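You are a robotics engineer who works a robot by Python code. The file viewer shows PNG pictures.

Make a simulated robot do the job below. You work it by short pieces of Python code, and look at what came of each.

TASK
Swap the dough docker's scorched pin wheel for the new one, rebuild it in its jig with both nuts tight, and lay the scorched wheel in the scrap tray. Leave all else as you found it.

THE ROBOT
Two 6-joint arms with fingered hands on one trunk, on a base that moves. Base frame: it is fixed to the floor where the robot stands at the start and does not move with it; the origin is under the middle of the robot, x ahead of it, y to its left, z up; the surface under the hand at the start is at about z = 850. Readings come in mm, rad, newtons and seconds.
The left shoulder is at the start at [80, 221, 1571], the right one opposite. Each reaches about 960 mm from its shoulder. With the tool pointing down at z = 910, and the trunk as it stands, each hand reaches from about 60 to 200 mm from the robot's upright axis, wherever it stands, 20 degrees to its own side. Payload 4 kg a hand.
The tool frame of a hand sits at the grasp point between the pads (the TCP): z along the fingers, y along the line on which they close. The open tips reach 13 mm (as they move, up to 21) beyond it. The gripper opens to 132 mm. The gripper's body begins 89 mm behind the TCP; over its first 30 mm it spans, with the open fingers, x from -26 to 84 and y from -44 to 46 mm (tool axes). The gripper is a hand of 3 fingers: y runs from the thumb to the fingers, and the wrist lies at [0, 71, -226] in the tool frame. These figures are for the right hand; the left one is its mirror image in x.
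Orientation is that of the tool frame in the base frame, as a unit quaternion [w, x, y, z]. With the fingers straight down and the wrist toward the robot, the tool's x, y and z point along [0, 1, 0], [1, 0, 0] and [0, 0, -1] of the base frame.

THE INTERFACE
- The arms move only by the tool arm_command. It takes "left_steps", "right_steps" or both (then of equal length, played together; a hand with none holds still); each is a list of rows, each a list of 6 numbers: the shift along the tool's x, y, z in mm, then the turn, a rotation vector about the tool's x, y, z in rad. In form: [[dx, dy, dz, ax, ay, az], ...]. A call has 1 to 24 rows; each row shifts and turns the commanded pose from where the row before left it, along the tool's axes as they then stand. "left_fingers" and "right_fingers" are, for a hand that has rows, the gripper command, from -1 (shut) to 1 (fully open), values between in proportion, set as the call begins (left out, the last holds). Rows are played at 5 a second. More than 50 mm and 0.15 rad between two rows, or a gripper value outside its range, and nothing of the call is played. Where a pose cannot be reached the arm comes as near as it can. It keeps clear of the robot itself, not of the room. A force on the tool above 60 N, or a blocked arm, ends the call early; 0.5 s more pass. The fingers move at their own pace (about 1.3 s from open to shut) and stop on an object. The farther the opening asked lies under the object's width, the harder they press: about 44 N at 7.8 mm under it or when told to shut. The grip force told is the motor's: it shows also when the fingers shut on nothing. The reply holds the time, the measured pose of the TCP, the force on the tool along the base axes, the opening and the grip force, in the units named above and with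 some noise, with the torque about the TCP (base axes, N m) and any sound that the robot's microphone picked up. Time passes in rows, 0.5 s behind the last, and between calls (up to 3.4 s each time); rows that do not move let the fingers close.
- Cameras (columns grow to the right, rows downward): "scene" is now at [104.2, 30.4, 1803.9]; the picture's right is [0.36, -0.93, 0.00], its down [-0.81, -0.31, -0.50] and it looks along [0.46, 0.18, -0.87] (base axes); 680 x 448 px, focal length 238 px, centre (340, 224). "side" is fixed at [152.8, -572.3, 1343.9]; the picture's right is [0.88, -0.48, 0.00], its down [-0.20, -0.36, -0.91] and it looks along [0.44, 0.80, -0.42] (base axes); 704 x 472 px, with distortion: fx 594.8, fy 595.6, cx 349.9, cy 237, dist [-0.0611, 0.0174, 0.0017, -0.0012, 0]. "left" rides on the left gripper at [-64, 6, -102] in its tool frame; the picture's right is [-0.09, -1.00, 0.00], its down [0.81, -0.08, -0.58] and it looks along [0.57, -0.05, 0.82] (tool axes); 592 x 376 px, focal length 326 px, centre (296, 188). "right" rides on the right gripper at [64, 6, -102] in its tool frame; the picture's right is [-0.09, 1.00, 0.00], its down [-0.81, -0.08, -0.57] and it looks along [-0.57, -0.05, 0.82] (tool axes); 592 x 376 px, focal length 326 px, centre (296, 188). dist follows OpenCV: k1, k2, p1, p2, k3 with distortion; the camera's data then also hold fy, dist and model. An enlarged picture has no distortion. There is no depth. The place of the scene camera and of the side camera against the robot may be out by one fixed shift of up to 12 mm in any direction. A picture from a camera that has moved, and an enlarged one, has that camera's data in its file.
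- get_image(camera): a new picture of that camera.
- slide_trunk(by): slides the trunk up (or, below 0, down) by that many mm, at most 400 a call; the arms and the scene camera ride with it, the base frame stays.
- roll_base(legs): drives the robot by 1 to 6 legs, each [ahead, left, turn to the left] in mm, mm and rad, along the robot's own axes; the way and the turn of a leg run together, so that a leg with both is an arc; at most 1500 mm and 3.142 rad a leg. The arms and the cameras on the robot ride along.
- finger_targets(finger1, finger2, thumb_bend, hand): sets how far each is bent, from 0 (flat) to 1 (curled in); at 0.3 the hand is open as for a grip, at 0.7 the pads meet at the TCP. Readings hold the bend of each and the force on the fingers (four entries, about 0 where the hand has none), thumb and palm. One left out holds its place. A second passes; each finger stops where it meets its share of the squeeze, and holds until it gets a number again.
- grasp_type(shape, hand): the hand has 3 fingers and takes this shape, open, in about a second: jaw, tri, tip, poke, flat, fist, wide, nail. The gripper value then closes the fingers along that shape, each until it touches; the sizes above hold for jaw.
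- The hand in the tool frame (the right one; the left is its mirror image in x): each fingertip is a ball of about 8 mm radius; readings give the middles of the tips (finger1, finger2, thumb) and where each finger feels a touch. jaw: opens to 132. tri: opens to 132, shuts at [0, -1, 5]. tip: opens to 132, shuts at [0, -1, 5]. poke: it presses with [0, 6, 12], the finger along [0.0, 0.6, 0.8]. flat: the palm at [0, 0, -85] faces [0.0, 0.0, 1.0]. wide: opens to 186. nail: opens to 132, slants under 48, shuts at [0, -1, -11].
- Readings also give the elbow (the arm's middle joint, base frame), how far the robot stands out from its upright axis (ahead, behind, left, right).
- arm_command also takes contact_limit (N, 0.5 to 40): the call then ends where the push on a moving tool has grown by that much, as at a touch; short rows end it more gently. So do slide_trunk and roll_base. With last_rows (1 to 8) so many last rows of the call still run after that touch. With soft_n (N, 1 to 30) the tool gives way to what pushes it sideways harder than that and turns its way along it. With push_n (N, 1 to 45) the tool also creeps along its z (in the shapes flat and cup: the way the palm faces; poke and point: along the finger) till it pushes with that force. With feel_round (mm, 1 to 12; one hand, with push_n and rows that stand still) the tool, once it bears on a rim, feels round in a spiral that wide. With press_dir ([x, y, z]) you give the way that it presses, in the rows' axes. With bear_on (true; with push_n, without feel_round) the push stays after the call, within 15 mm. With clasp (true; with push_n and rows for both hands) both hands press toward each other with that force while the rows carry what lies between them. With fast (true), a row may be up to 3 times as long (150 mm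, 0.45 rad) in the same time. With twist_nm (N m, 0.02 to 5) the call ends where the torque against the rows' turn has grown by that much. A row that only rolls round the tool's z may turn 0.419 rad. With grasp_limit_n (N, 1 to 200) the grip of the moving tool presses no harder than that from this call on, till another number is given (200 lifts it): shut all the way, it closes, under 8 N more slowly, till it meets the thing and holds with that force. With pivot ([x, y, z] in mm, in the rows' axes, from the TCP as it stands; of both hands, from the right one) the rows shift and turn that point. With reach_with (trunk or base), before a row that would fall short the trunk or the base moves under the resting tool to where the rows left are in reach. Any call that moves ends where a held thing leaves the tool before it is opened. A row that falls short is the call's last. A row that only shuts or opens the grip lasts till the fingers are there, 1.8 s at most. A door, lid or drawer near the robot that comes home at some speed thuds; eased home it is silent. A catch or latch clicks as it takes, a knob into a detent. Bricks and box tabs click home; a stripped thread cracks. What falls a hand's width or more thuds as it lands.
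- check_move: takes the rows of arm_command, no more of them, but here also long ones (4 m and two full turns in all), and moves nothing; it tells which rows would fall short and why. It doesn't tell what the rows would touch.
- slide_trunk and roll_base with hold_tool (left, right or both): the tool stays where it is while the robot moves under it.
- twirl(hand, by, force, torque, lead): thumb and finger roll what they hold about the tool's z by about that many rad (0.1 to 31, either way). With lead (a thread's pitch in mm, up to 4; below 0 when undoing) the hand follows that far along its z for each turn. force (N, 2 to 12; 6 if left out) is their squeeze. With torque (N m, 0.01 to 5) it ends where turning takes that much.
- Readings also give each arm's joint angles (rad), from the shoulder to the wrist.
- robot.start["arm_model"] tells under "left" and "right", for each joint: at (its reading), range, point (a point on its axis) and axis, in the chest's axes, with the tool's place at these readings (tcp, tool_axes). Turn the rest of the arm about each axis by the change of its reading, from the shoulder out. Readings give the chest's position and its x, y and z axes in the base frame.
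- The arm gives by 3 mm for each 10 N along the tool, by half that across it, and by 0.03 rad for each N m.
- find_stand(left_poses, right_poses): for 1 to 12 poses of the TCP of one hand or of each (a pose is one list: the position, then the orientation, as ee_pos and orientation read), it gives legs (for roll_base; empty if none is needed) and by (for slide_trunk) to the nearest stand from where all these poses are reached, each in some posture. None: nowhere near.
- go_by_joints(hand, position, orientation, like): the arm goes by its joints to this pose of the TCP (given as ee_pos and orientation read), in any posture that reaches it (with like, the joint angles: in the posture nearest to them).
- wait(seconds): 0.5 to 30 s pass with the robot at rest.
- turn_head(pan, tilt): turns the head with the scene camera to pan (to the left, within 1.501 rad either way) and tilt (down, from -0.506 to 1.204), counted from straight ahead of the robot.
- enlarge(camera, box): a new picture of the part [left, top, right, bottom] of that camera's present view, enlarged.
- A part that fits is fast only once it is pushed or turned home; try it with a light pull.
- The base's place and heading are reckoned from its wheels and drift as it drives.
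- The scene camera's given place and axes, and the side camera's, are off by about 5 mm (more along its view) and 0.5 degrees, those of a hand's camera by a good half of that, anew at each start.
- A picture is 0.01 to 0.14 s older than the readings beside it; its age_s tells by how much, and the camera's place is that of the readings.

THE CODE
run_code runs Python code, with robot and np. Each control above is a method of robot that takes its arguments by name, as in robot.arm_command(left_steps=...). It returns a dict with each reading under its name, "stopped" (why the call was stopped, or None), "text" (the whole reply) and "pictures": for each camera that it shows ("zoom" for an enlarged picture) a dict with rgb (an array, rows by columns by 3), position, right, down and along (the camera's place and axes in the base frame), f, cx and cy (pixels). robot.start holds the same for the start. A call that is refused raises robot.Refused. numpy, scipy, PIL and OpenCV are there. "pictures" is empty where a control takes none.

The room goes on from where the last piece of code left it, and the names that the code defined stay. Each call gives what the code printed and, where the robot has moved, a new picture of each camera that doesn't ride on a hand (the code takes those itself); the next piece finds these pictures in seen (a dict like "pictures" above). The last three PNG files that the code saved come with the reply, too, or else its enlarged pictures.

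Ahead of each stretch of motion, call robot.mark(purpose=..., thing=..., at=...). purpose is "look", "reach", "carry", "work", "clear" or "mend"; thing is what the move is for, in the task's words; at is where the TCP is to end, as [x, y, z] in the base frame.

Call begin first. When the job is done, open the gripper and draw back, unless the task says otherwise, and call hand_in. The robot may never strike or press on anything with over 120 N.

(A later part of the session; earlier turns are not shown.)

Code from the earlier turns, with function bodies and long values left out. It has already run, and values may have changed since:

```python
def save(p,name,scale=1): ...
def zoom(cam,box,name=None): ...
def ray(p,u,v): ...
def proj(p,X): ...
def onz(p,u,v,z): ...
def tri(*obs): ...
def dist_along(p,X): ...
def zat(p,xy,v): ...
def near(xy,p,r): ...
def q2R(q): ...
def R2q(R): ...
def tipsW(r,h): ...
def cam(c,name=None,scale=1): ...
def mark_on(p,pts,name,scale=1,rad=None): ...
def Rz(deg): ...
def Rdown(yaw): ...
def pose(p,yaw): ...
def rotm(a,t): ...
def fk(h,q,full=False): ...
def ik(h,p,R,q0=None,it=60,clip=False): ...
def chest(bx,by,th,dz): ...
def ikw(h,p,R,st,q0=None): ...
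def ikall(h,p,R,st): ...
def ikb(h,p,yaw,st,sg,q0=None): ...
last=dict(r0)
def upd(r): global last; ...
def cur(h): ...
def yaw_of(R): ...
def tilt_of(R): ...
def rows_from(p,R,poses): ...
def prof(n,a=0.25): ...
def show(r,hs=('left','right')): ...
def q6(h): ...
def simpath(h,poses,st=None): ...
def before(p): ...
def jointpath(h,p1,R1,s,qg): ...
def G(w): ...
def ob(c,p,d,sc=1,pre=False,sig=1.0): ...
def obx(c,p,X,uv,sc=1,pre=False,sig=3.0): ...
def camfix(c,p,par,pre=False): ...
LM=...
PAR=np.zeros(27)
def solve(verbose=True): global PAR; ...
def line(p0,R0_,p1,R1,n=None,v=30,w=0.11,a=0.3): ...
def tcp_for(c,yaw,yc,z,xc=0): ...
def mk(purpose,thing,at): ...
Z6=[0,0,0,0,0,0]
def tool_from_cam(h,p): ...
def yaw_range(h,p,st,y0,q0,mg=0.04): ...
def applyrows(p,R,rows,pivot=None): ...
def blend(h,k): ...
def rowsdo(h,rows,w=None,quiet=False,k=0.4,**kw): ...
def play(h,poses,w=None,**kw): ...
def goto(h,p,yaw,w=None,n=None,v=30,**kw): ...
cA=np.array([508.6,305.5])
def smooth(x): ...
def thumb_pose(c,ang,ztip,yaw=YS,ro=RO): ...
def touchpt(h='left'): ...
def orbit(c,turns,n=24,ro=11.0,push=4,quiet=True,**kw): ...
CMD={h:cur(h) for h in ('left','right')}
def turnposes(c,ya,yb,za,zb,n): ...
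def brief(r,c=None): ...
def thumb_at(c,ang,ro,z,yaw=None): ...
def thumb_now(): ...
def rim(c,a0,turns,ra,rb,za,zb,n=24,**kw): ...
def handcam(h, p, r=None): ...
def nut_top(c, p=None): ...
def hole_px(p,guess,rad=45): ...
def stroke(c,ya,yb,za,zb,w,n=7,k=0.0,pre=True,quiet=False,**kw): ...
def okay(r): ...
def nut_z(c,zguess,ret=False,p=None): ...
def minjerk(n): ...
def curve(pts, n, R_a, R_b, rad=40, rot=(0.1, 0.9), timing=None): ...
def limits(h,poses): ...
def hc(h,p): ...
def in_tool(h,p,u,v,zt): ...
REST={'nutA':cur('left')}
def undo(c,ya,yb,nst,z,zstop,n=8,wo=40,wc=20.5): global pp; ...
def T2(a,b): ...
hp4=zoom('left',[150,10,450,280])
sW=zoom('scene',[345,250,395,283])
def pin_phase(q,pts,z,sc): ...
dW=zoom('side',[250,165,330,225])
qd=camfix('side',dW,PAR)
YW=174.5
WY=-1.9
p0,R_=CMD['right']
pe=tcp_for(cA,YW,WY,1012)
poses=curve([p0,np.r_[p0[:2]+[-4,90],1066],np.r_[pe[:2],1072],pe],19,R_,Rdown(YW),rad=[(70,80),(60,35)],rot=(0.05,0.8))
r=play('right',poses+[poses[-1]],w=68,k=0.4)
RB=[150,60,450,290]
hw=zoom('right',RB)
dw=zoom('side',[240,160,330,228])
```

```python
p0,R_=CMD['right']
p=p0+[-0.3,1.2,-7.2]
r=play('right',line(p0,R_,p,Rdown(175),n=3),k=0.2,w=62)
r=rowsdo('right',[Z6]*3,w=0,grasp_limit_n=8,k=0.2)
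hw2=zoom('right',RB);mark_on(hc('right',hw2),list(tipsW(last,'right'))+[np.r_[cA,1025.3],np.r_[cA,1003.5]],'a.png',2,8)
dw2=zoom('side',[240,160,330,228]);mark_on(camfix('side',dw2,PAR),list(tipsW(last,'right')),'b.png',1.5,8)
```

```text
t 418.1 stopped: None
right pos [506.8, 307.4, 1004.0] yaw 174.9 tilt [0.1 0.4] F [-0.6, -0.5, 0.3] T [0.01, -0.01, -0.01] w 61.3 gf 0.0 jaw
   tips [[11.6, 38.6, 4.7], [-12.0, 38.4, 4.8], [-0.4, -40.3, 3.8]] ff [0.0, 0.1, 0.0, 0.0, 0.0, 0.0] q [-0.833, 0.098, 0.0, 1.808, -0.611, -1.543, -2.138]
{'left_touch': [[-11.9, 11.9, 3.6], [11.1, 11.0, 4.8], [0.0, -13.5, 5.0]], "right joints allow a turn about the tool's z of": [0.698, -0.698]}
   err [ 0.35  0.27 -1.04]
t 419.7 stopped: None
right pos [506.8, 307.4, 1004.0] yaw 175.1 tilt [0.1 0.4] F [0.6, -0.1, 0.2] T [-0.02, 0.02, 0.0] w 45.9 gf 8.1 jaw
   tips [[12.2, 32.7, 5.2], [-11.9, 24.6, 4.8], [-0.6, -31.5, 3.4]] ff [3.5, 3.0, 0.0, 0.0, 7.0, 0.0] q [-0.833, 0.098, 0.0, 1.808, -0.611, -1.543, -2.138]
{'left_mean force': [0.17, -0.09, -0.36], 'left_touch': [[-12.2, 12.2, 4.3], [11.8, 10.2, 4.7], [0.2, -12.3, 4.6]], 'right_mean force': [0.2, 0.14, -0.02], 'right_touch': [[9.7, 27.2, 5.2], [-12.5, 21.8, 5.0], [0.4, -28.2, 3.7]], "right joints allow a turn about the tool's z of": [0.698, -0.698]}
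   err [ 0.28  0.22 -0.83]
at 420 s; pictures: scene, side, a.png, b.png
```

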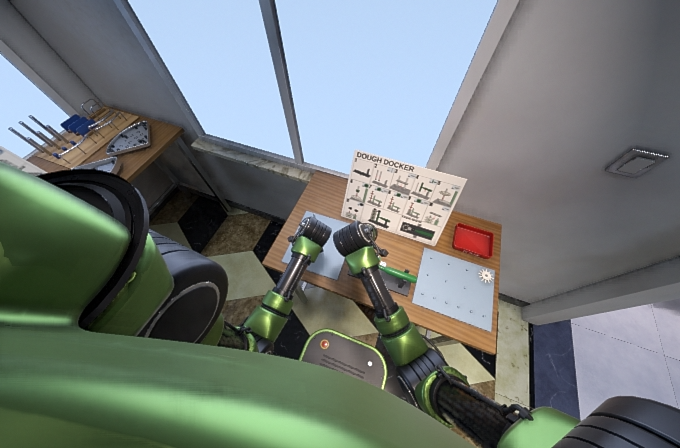

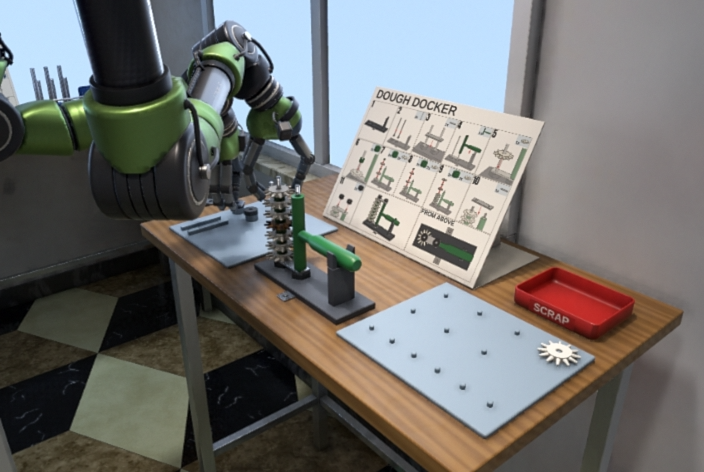

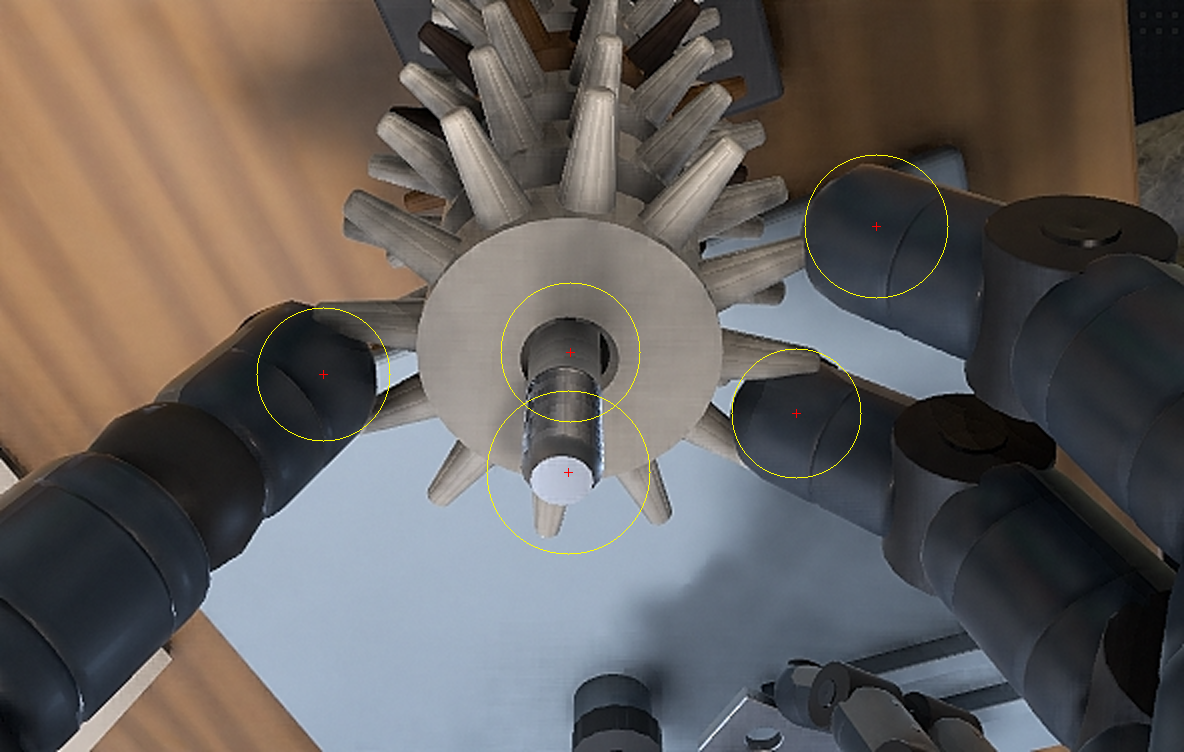

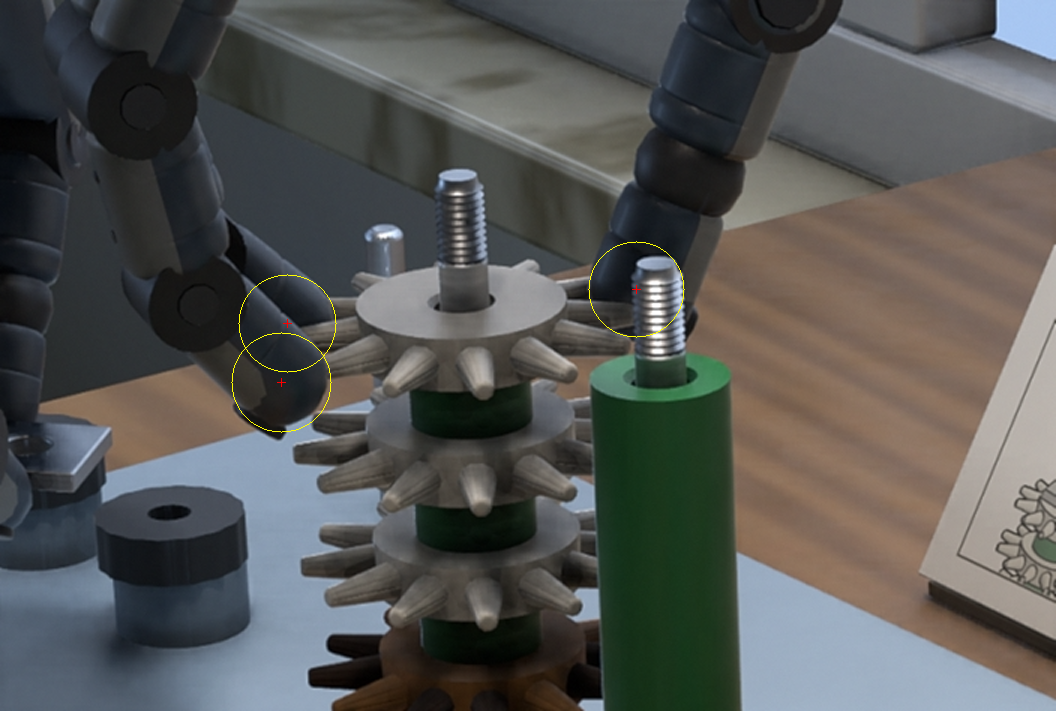

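```python
p0,R_=CMD['right']
mk('carry','top pin wheel',np.r_[LM['w3'][:2],871])
r=play('right',line(p0,R_,p0+[0,0,44],R_,n=9,a=0.35),k=0.2,contact_limit=4)
hw3=zoom('right',RB);mark_on(hc('right',hw3),[np.r_[cA,1025.3]],'a.png',2)
dw3=zoom('side',[240,140,330,218]);save(dw3,'b.png',1.5)
```

```text
t 422.3 stopped: None
right pos [506.2, 307.4, 1048.6] yaw 175.1 tilt [0.1 0.4] F [-0.4, 0.4, -0.5] T [-0.01, -0.03, 0.0] w 44.3 gf 7.9 jaw
   tips [[12.2, 32.7, 5.2], [-11.9, 23.5, 4.8], [-0.6, -31.5, 3.4]] ff [4.7, 1.4, 0.1, 0.1, 7.9, 0.0] q [-0.834, 0.129, 0.0, 1.902, -0.613, -1.644, -2.21]
{'left_touch': [[-12.6, 11.9, 3.7], [11.2, 11.2, 4.5], [-0.9, -11.9, 4.5]], 'right_touch': [[10.3, 27.6, 5.5], [-13.3, 21.3, 5.0], [0.1, -28.7, 4.6]], "right joints allow a turn about the tool's z of": [0.524, -0.698]}
   err [-0.37  0.17 -0.07]
at 422 s; pictures: scene, side, a.png, b.png
```

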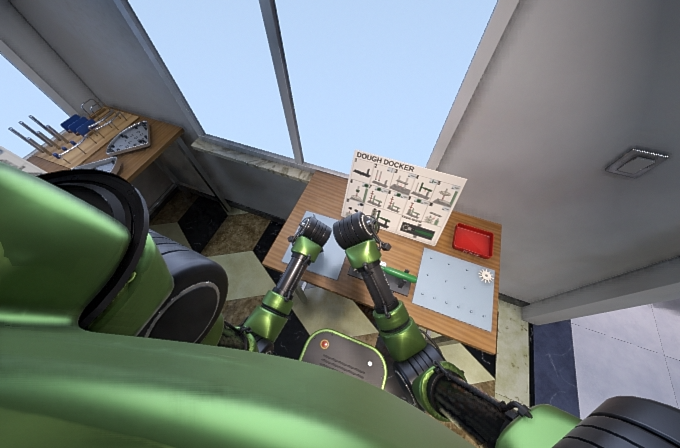

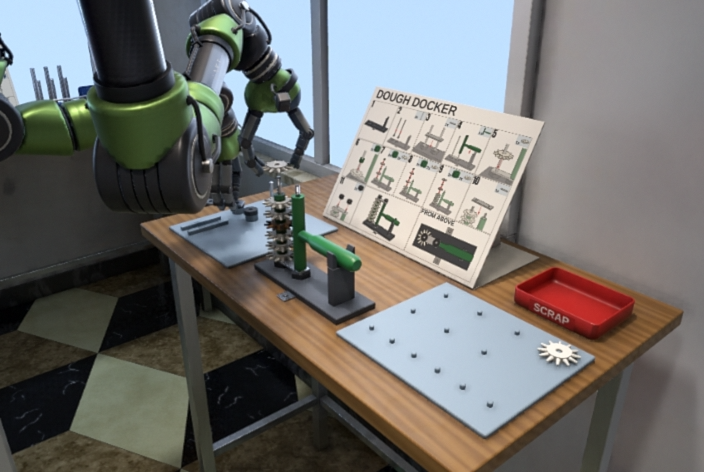

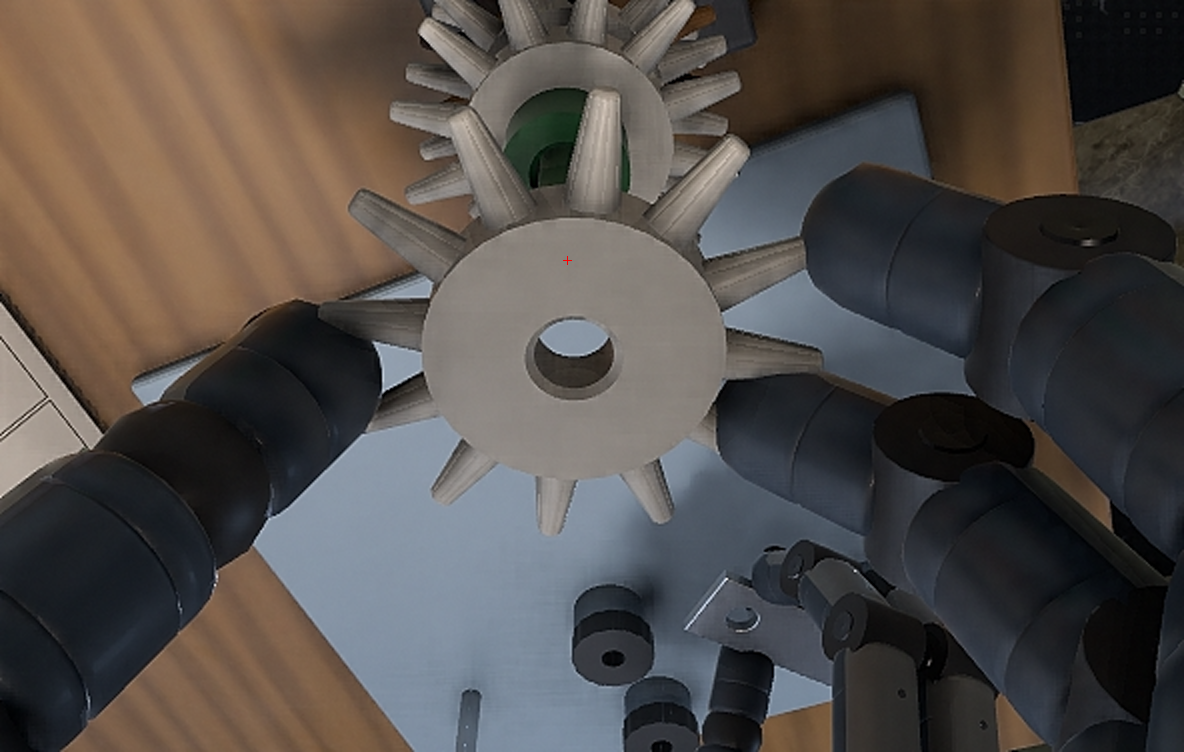

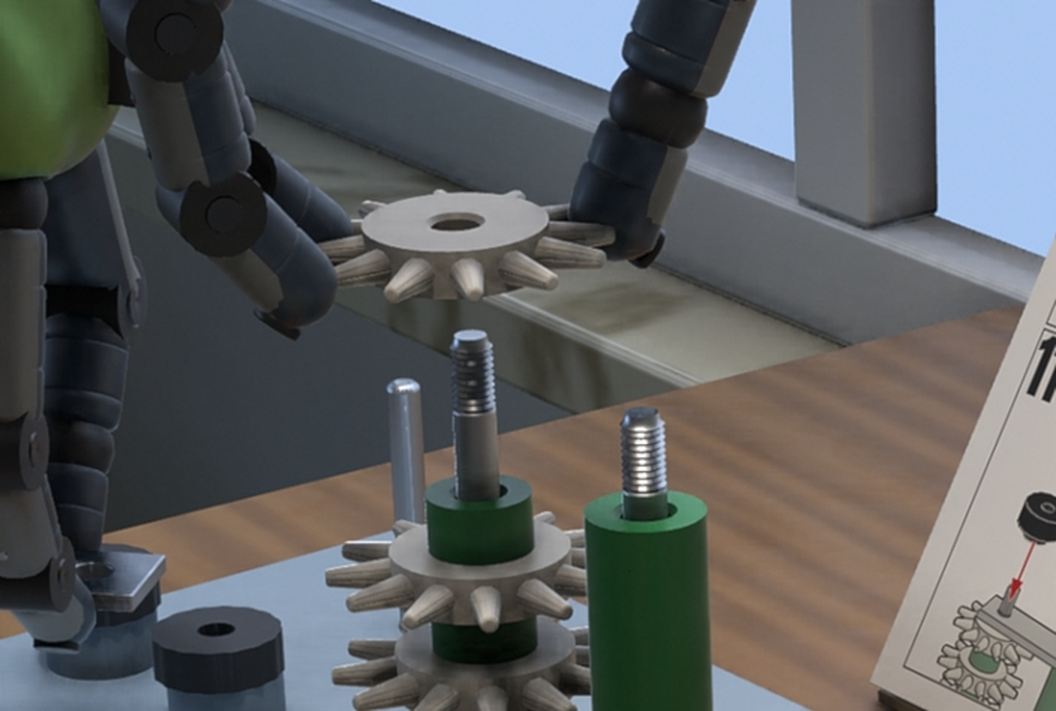

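```python
wt=in_tool('right',hw3,574/2,358/2,0.8);print('wheel in tool',wt)
def carry_out(dest,yaw,zend,off_t,n=20,ztop=1064):
    p0,R_=CMD['right'];pe=tcp_for(dest,yaw,off_t[1],zend,xc=off_t[0])
    up=max(ztop,p0[2]+6)
    mid=np.r_[p0[:2]+(pe[:2]-p0[:2])*(135/np.linalg.norm(pe[:2]-p0[:2])),up]
    return curve([p0,np.r_[p0[:2],up],mid,np.r_[pe[:2],zend+85],pe],n,R_,Rdown(yaw),rad=[(min(18,up-p0[2]),40),(50,80),(90,60)],rot=(0.2,0.9))
poses=carry_out(LM['w3'],155,893,wt)
print(limits('right',poses));print(np.array([p for p,R in poses]))
PEGS=[k for k in LM if k[0] in 'sw' and len(k)==2]
mk('carry','top pin wheel',tcp_for(LM['w3'],155,wt[1],871))
r=play('right',poses+[poses[-1]],k=0.3)
hw4=cam('right');mark_on(hc('right',hw4),[LM[k] for k in PEGS],'a.png',2)
dw4=zoom('side',[395,285,495,365]);mark_on(camfix('side',dw4,PAR),[LM[k] for k in PEGS]+[cur('right')[0]+cur('right')[1]@wt],'b.png',1.5)
```

```text
wheel in tool [ 0.67 -1.53  0.8 ]
(np.float64(41.4), np.float64(0.042), np.float64(0.31), np.float64(0.0))
[[ 506.57  307.06 1050.71]
 [ 507.76  303.78 1056.55]
 [ 511.59  293.16 1061.68]
 [ 517.78  276.04 1063.87]
 [ 525.97  253.36 1064.  ]
 [ 535.96  225.71 1063.98]
 [ 547.46  193.88 1061.41]
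 [ 560.02  159.13 1054.64]
 [ 573.19  122.66 1044.47]
 [ 586.61   85.52 1032.16]
 [ 600.01   48.43 1019.69]
 [ 613.     12.48 1007.61]
 [ 624.97  -20.65  994.61]
 [ 634.81  -47.89  977.03]
 [ 641.41  -66.15  955.17]
 [ 644.34  -74.27  932.8 ]
 [ 644.84  -75.64  914.53]
 [ 644.84  -75.64  902.01]
 [ 644.84  -75.64  895.07]
 [ 644.84  -75.64  893.  ]]
t 426.8 stopped: None
right pos [644.7, -77.0, 893.0] yaw 155.4 tilt [ 0.03 -0.25] F [-0.1, -0.2, 0.0] T [0.02, 0.0, 0.02] w 42.2 gf 8.0 jaw
   tips [[11.9, 33.1, 6.1], [-11.9, 23.5, 4.8], [-0.1, -30.3, 3.8]] ff [4.6, 2.3, 0.0, 0.0, 10.2, 0.0] q [0.208, -0.049, 0.0, 1.649, -0.316, -0.965, -2.644]
{'left_touch': [[-12.0, 10.9, 3.8], [11.2, 9.7, 4.5], [-0.3, -12.9, 3.7]], 'right_touch': [[10.4, 28.3, 5.3], [-13.5, 20.8, 5.0], [0.1, -28.7, 5.4]], "right joints allow a turn about the tool's z of": [1.92, -0.175]}
   err [-0.14 -1.36  0.  ]
at 427 s; pictures: scene, side, a.png, b.png
```

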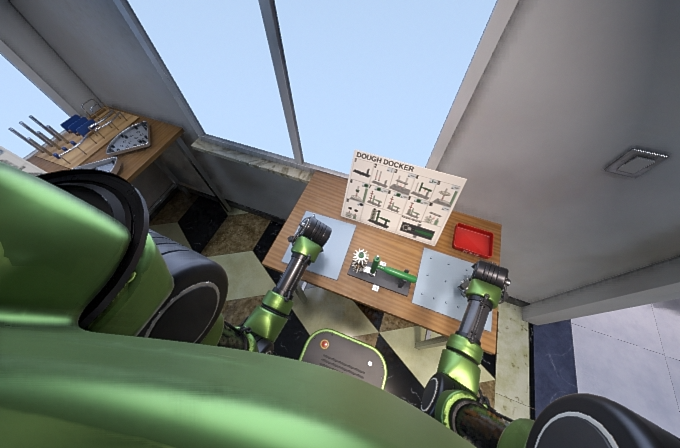

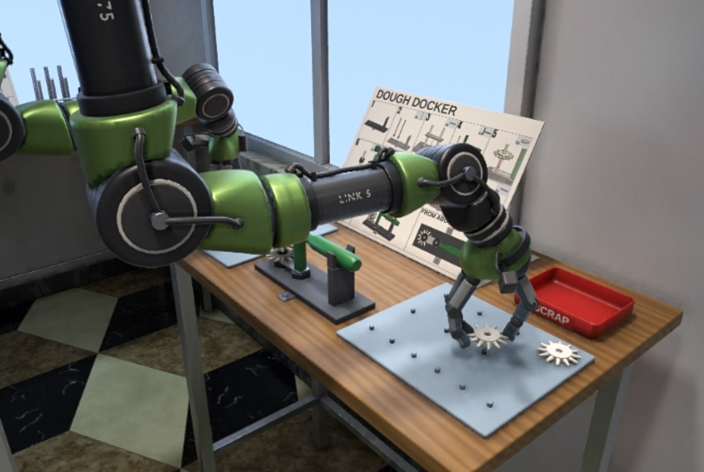

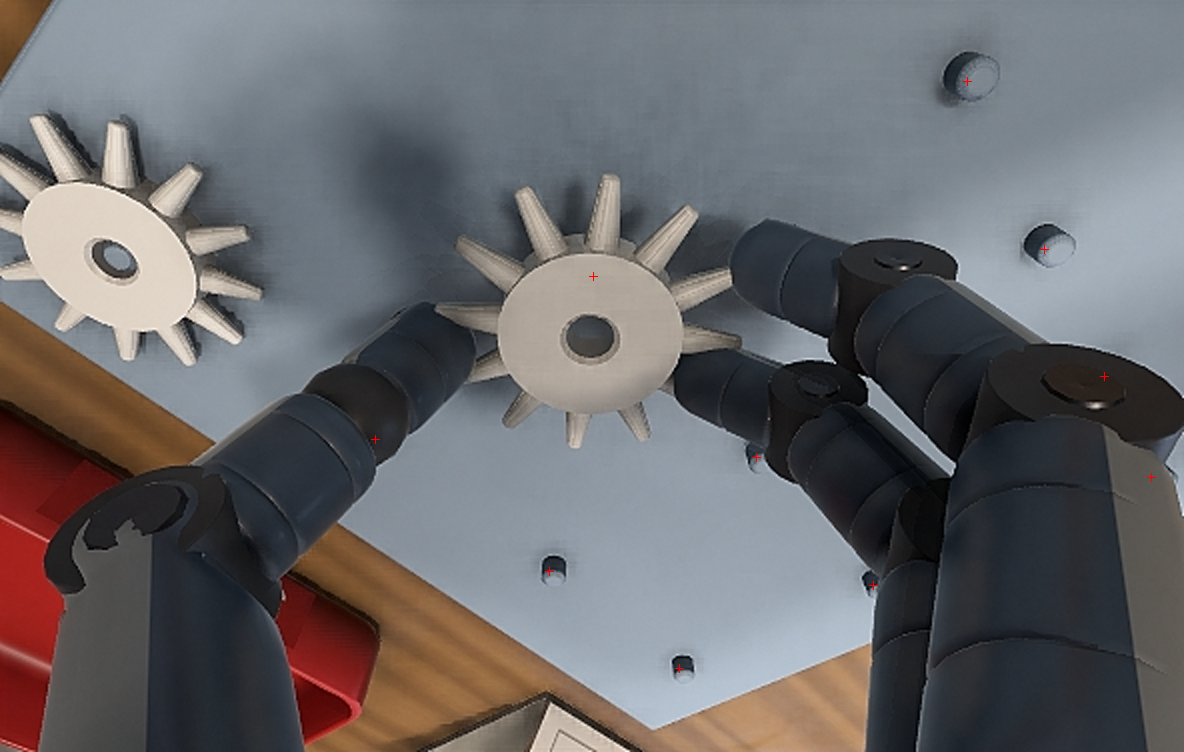

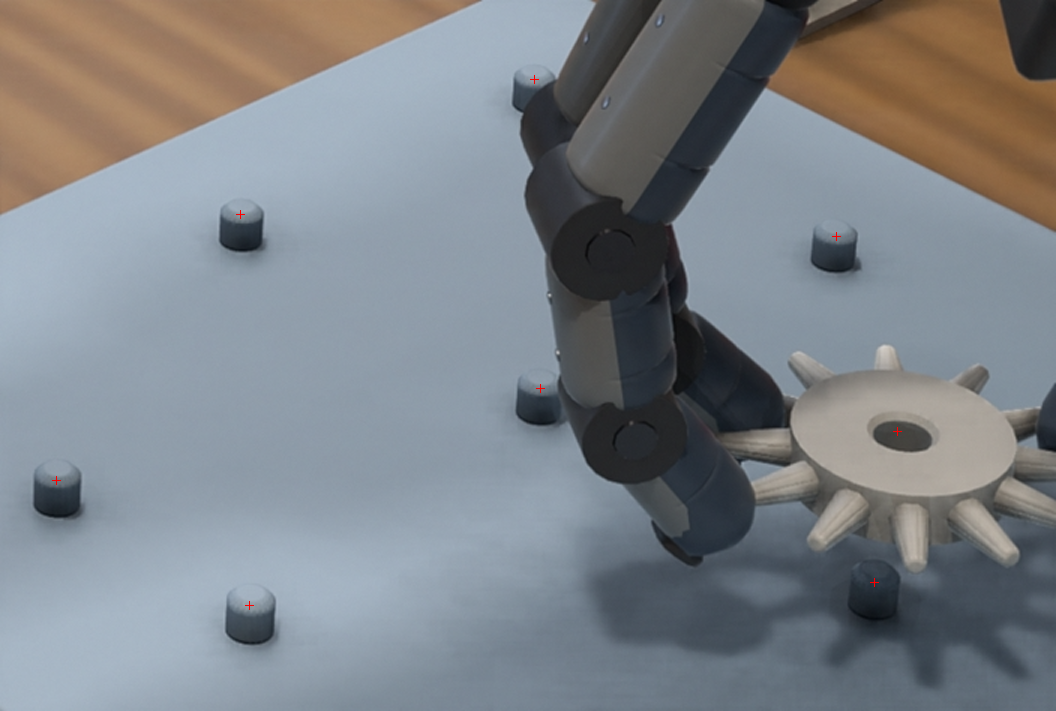

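```python
wt=in_tool('right',hw4,591/2,337/2,0.8);print('wheel in tool',wt)
q=hc('right',hw4)
d=np.mean([onz(q,u/2,v/2,LM[k][2])-LM[k] for k,(u,v) in dict(s5=(975,75),s4=(1053,245),w5=(554,574)).items()],0);print('seen minus map',d)
wside=tri((q,591/2,337/2),(camfix('side',dw4,PAR),903/1.5,431/1.5));print(wside,cur('right')[0]+cur('right')[1]@wt)
wnow=cur('right')[0]+cur('right')[1]@wt-d
sh=np.r_[LM['w3'][:2]-wnow[:2],0];print('shift',sh)
p0,R_=CMD['right']
poses=curve([p0,p0+sh+[0,0,-8],p0+sh+[0,0,-26]],7,R_,R_,rad=5)
r=play('right',poses,contact_limit=3,k=0.3)
dw5=zoom('side',[440,320,540,387]);save(dw5,'b.png',1.5)
hw5=zoom('right',RB);save(hw5,'a.png',2)
```

```text
wheel in tool [ 1.05 -1.11  0.8 ]
seen minus map [-6.51 29.71  0.  ]
(array([645.24, -79.43, 893.18]), [0.54, 0.54]) [645.27 -78.42 892.21]
shift [-5.85 31.24  0.  ]
t 429.6 stopped: stopped in row 7 (right hand): the force on the tool changed by as much as was asked; the commanded pose now lies on the row's line, as far along as the tool got
right pos [639.9, -43.9, 871.8] yaw 155.4 tilt [-0.13 -0.22] F [-0.6, 0.6, 1.1] T [0.03, 0.02, -0.03] w 42.2 gf 8.3 jaw
   tips [[11.6, 33.7, 5.7], [-11.9, 23.5, 4.8], [-0.1, -30.3, 3.8]] ff [5.5, 2.4, 0.0, 0.1, 10.3, 0.0] q [0.119, -0.056, 0.0, 1.599, -0.389, -0.944, -2.519]
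{'left_touch': [[-12.2, 11.0, 3.8], [10.6, 10.8, 5.4], [0.3, -12.4, 4.2]], 'right_touch': [[9.7, 29.3, 7.6], [-11.8, 21.3, 5.9], [-0.1, -27.5, 4.2]], "right joints allow a turn about the tool's z of": [1.92, -0.175], 'stopped in row 7 (right hand)': "the force on the tool changed by as much as was asked; the commanded pose now lies on the row's line, as far along as the tool got"}
   err [0.95 0.91 4.8 ]
at 430 s; pictures: scene, side, b.png, a.png
```

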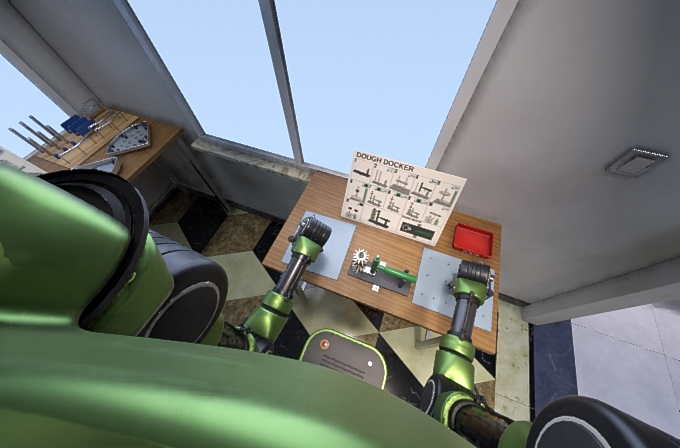

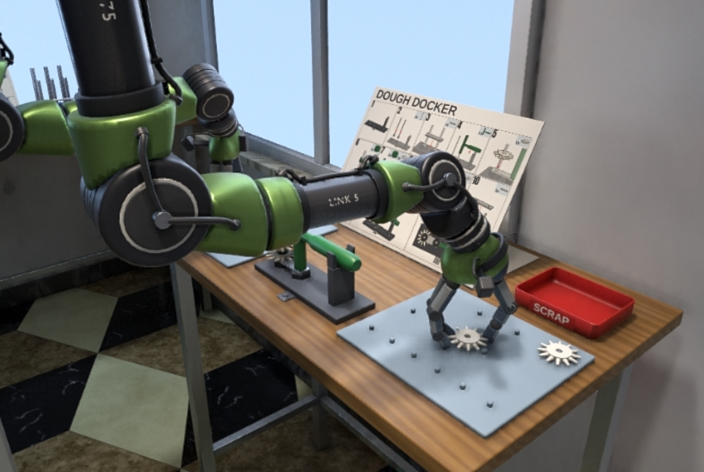

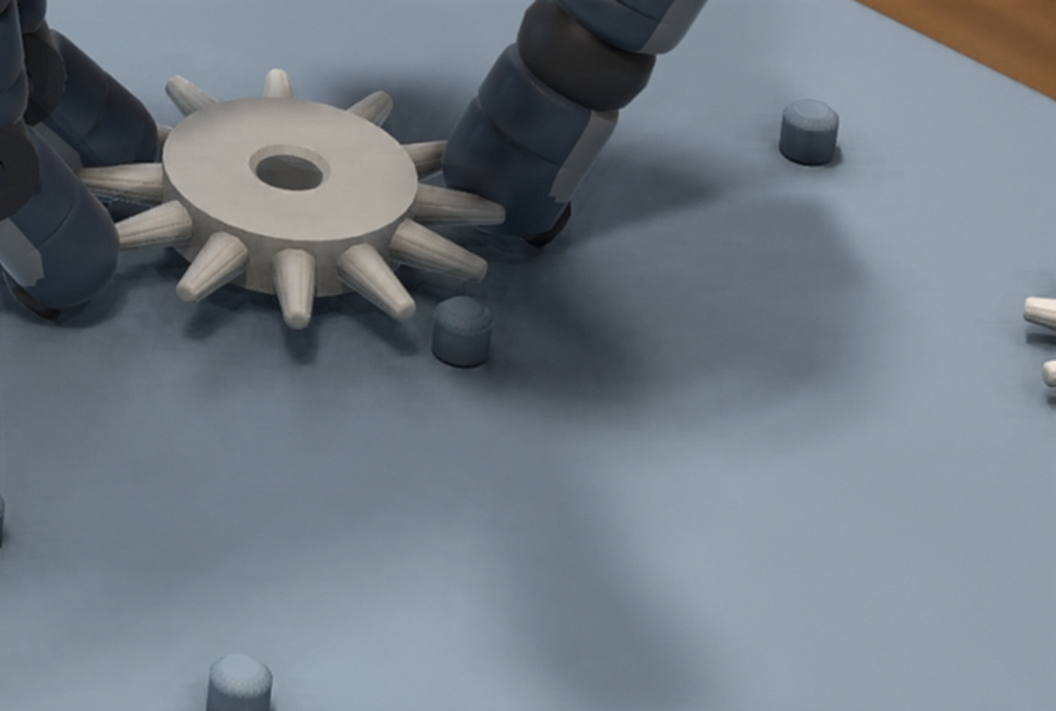

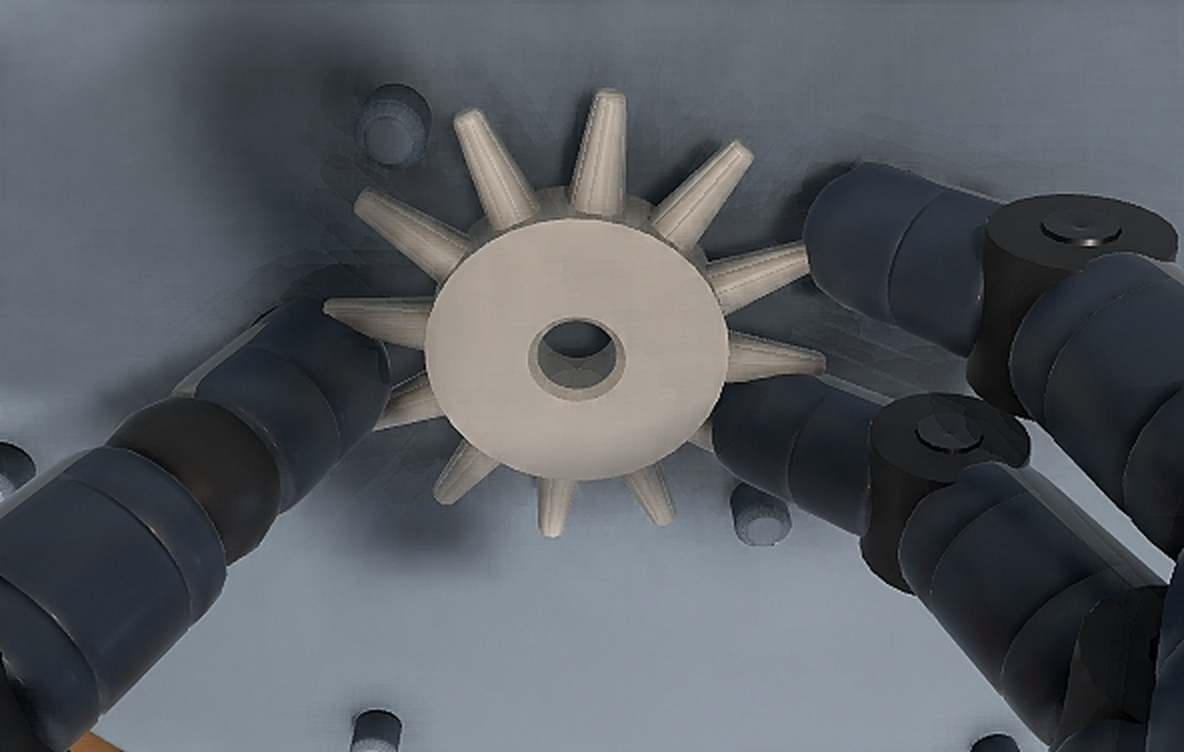

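```python
pt,R=cur('right')
wt=in_tool('right',hw5,577/2,359/2,0.8)
pg=in_tool('right',hw5,388/2,140/2,pt[2]-864.5)
sh=R@np.r_[(pg-wt)[:2],0];sh[2]=0
sh2=np.r_[LM['w3'][:2]-(pt+R@wt)[:2],0];print(wt,pg,sh,sh2)
ws=onz(camfix('side',dw5,PAR),289/1.5,167/1.5,pt[2]-0.8);print('side',ws,LM['w3'][:2]-ws[:2])
assert np.linalg.norm(sh-sh2)<2.5
p0,R_=CMD['right']
poses=curve([p0,p0+[0,0,9],p0+sh+[0,0,9],p0+sh+[0,0,-1.5]],11,R_,R_,rad=[(4,6),(6,4)])
mk('mend','top pin wheel',p0+sh)
r=play('right',poses,contact_limit=3,k=0.3)
dw5=zoom('side',[440,320,540,387]);save(dw5,'b.png',1.5)
hw5=zoom('right',RB);save(hw5,'a.png',2)
```

```text
[ 0.5 -1.2  0.8] [ 25.52 -19.27   7.3 ] [  6.02 -30.27   0.  ] [  5.16 -32.03   0.  ]
side [641.3  -45.97 871.  ] [  4.65 -30.93]
t 432.7 stopped: stopped in row 11 (right hand): the force on the tool changed by as much as was asked; the commanded pose now lies on the row's line, as far along as the tool got
right pos [645.4, -76.6, 872.1] yaw 155.4 tilt [ 0.03 -0.25] F [-0.5, -0.3, 1.0] T [0.03, 0.02, 0.0] w 41.9 gf 8.5 jaw
   tips [[12.2, 34.7, 6.2], [-11.9, 23.5, 4.8], [-0.1, -30.3, 3.8]] ff [4.8, 2.5, 0.1, 0.0, 10.5, 0.0] q [0.204, -0.04, 0.0, 1.583, -0.332, -0.911, -2.618]
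{'left_touch': [[-12.2, 10.8, 4.6], [11.1, 10.9, 5.3], [0.6, -12.8, 3.7]], 'right_touch': [[10.3, 28.1, 6.2], [-12.2, 21.2, 4.6], [-0.6, -26.8, 5.4]], "right joints allow a turn about the tool's z of": [2.094, -0.175], 'stopped in row 11 (right hand)': "the force on the tool changed by as much as was asked; the commanded pose now lies on the row's line, as far along as the tool got"}
   err [-0.52 -2.43  1.8 ]
at 433 s; pictures: scene, side, b.png, a.png
```

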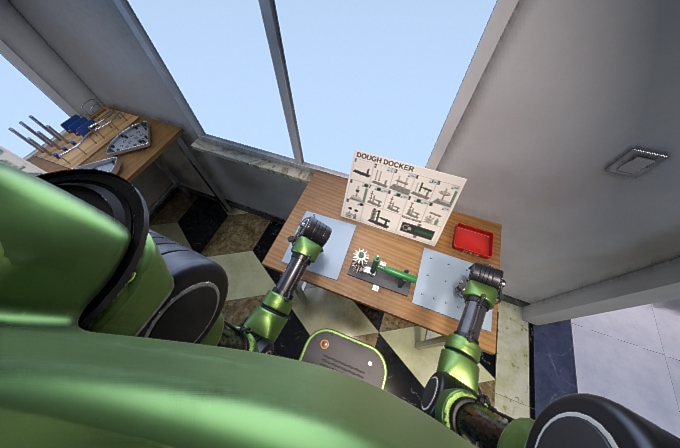

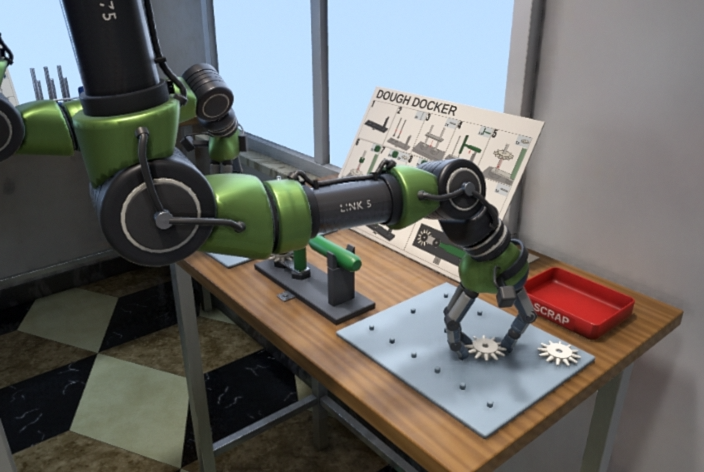

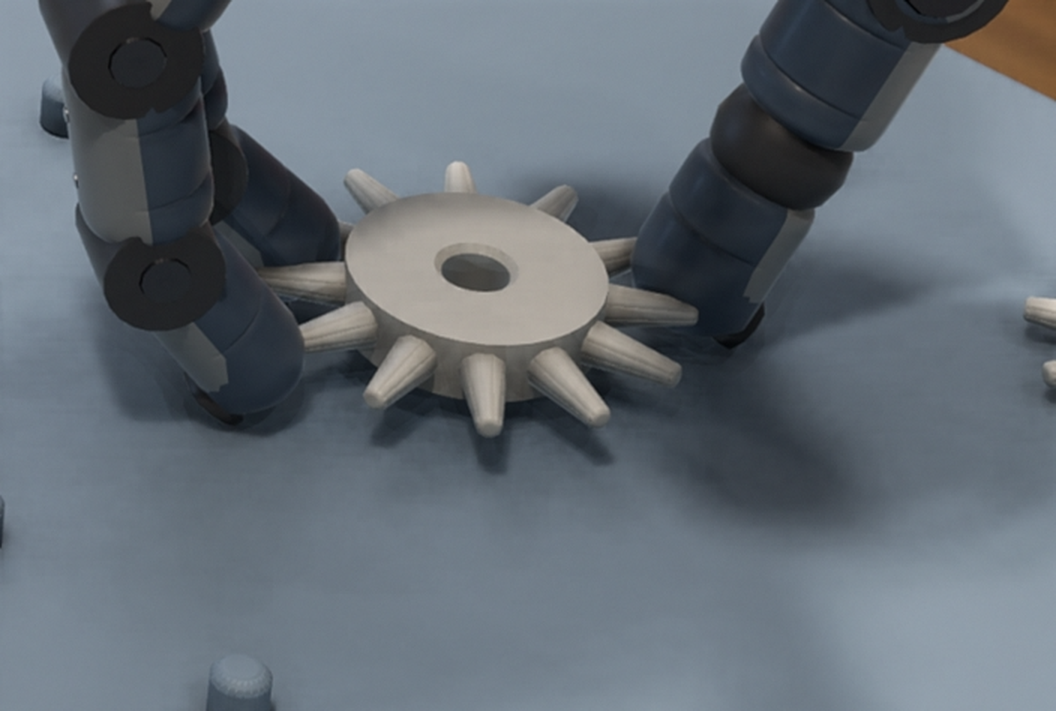

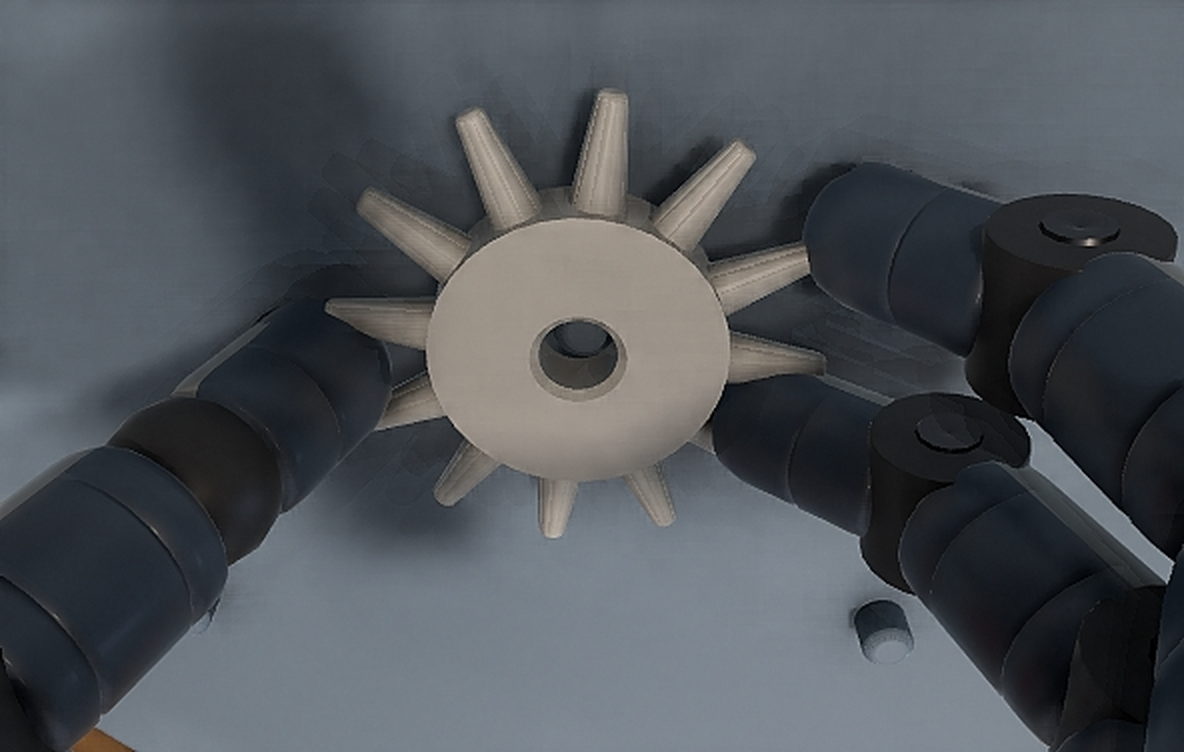

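```python
def back_in(dest,yaw,zend,off_t,n=20,ztop=1066,rise=70):
    p0,R_=CMD['right'];pe=tcp_for(dest,yaw,off_t[1],zend,xc=off_t[0])
    mid=np.r_[pe[:2]+(p0[:2]-pe[:2])*(135/np.linalg.norm(pe[:2]-p0[:2])),ztop]
    return curve([p0,p0+[0,0,rise+25],mid,np.r_[pe[:2],ztop+4],pe],n,R_,Rdown(yaw),rad=[(65,90),(80,50),(45,min(28,ztop-zend))],rot=(0.1,0.8))
ST_=np.array([0,1.9])
mk('clear','top pin wheel',CMD['right'][0]+[0,0,40])
r=rowsdo('right',[Z6,Z6,[0,0,-6,0,0,0],[0,0,-14,0,0,0]],w=66,k=0.2,quiet=True)
dw6=zoom('side',[440,320,540,387]);save(dw6,'c.png',1.5)
poses=back_in(cA,175,1008,ST_,n=21,rise=50)
print(limits('right',poses));print(np.array([p for p,R in poses])[7:])
mk('reach','top spacer',tcp_for(cA,175,1.9,998.7))
r=play('right',poses+[poses[-1]],w=29,k=0.3)
hs=zoom('right',RB);mark_on(hc('right',hs),list(tipsW(last,'right'))+[np.r_[cA,1025.3],np.r_[cA,995.5]],'a.png',2,8)
ds=zoom('side',[240,165,330,233]);mark_on(camfix('side',ds,PAR),list(tipsW(last,'right')),'b.png',1.5,8)
```

```text
(np.float64(42.3), np.float64(0.039), np.float64(0.34), np.float64(0.0001))
[[ 612.87   15.37 1002.83]
 [ 600.39   50.72 1016.56]
 [ 587.36   87.63 1030.89]
 [ 574.11  125.15 1045.17]
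 [ 560.82  162.8  1057.08]
 [ 547.8   199.68 1065.04]
 [ 535.5   234.51 1067.77]
 [ 524.44  265.84 1068.71]
 [ 515.13  292.2  1064.04]
 [ 510.61  305.02 1046.41]
 [ 510.49  305.33 1028.72]
 [ 510.49  305.33 1016.67]
 [ 510.49  305.33 1010.  ]
 [ 510.49  305.33 1008.  ]]
t 440.2 stopped: None
right pos [511.9, 306.9, 1009.5] yaw 174.6 tilt [-0.08 -0.08] F [0.4, 0.4, 0.0] T [-0.03, -0.01, -0.01] w 29.3 gf 0.0 jaw
   tips [[12.0, 21.7, 6.2], [-12.4, 21.7, 4.9], [0.3, -23.5, 3.8]] ff [0.0, 0.0, 0.0, 0.0, 0.0, 0.0] q [-0.822, 0.115, 0.0, 1.805, -0.607, -1.555, -2.152]
{'left_touch': [[-12.0, 11.7, 3.7], [11.2, 10.3, 4.6], [0.1, -12.1, 4.3]], "right joints allow a turn about the tool's z of": [0.698, -0.698]}
   err [1.41 1.57 1.5 ]
at 440 s; pictures: scene, side, c.png, a.png, b.png
```

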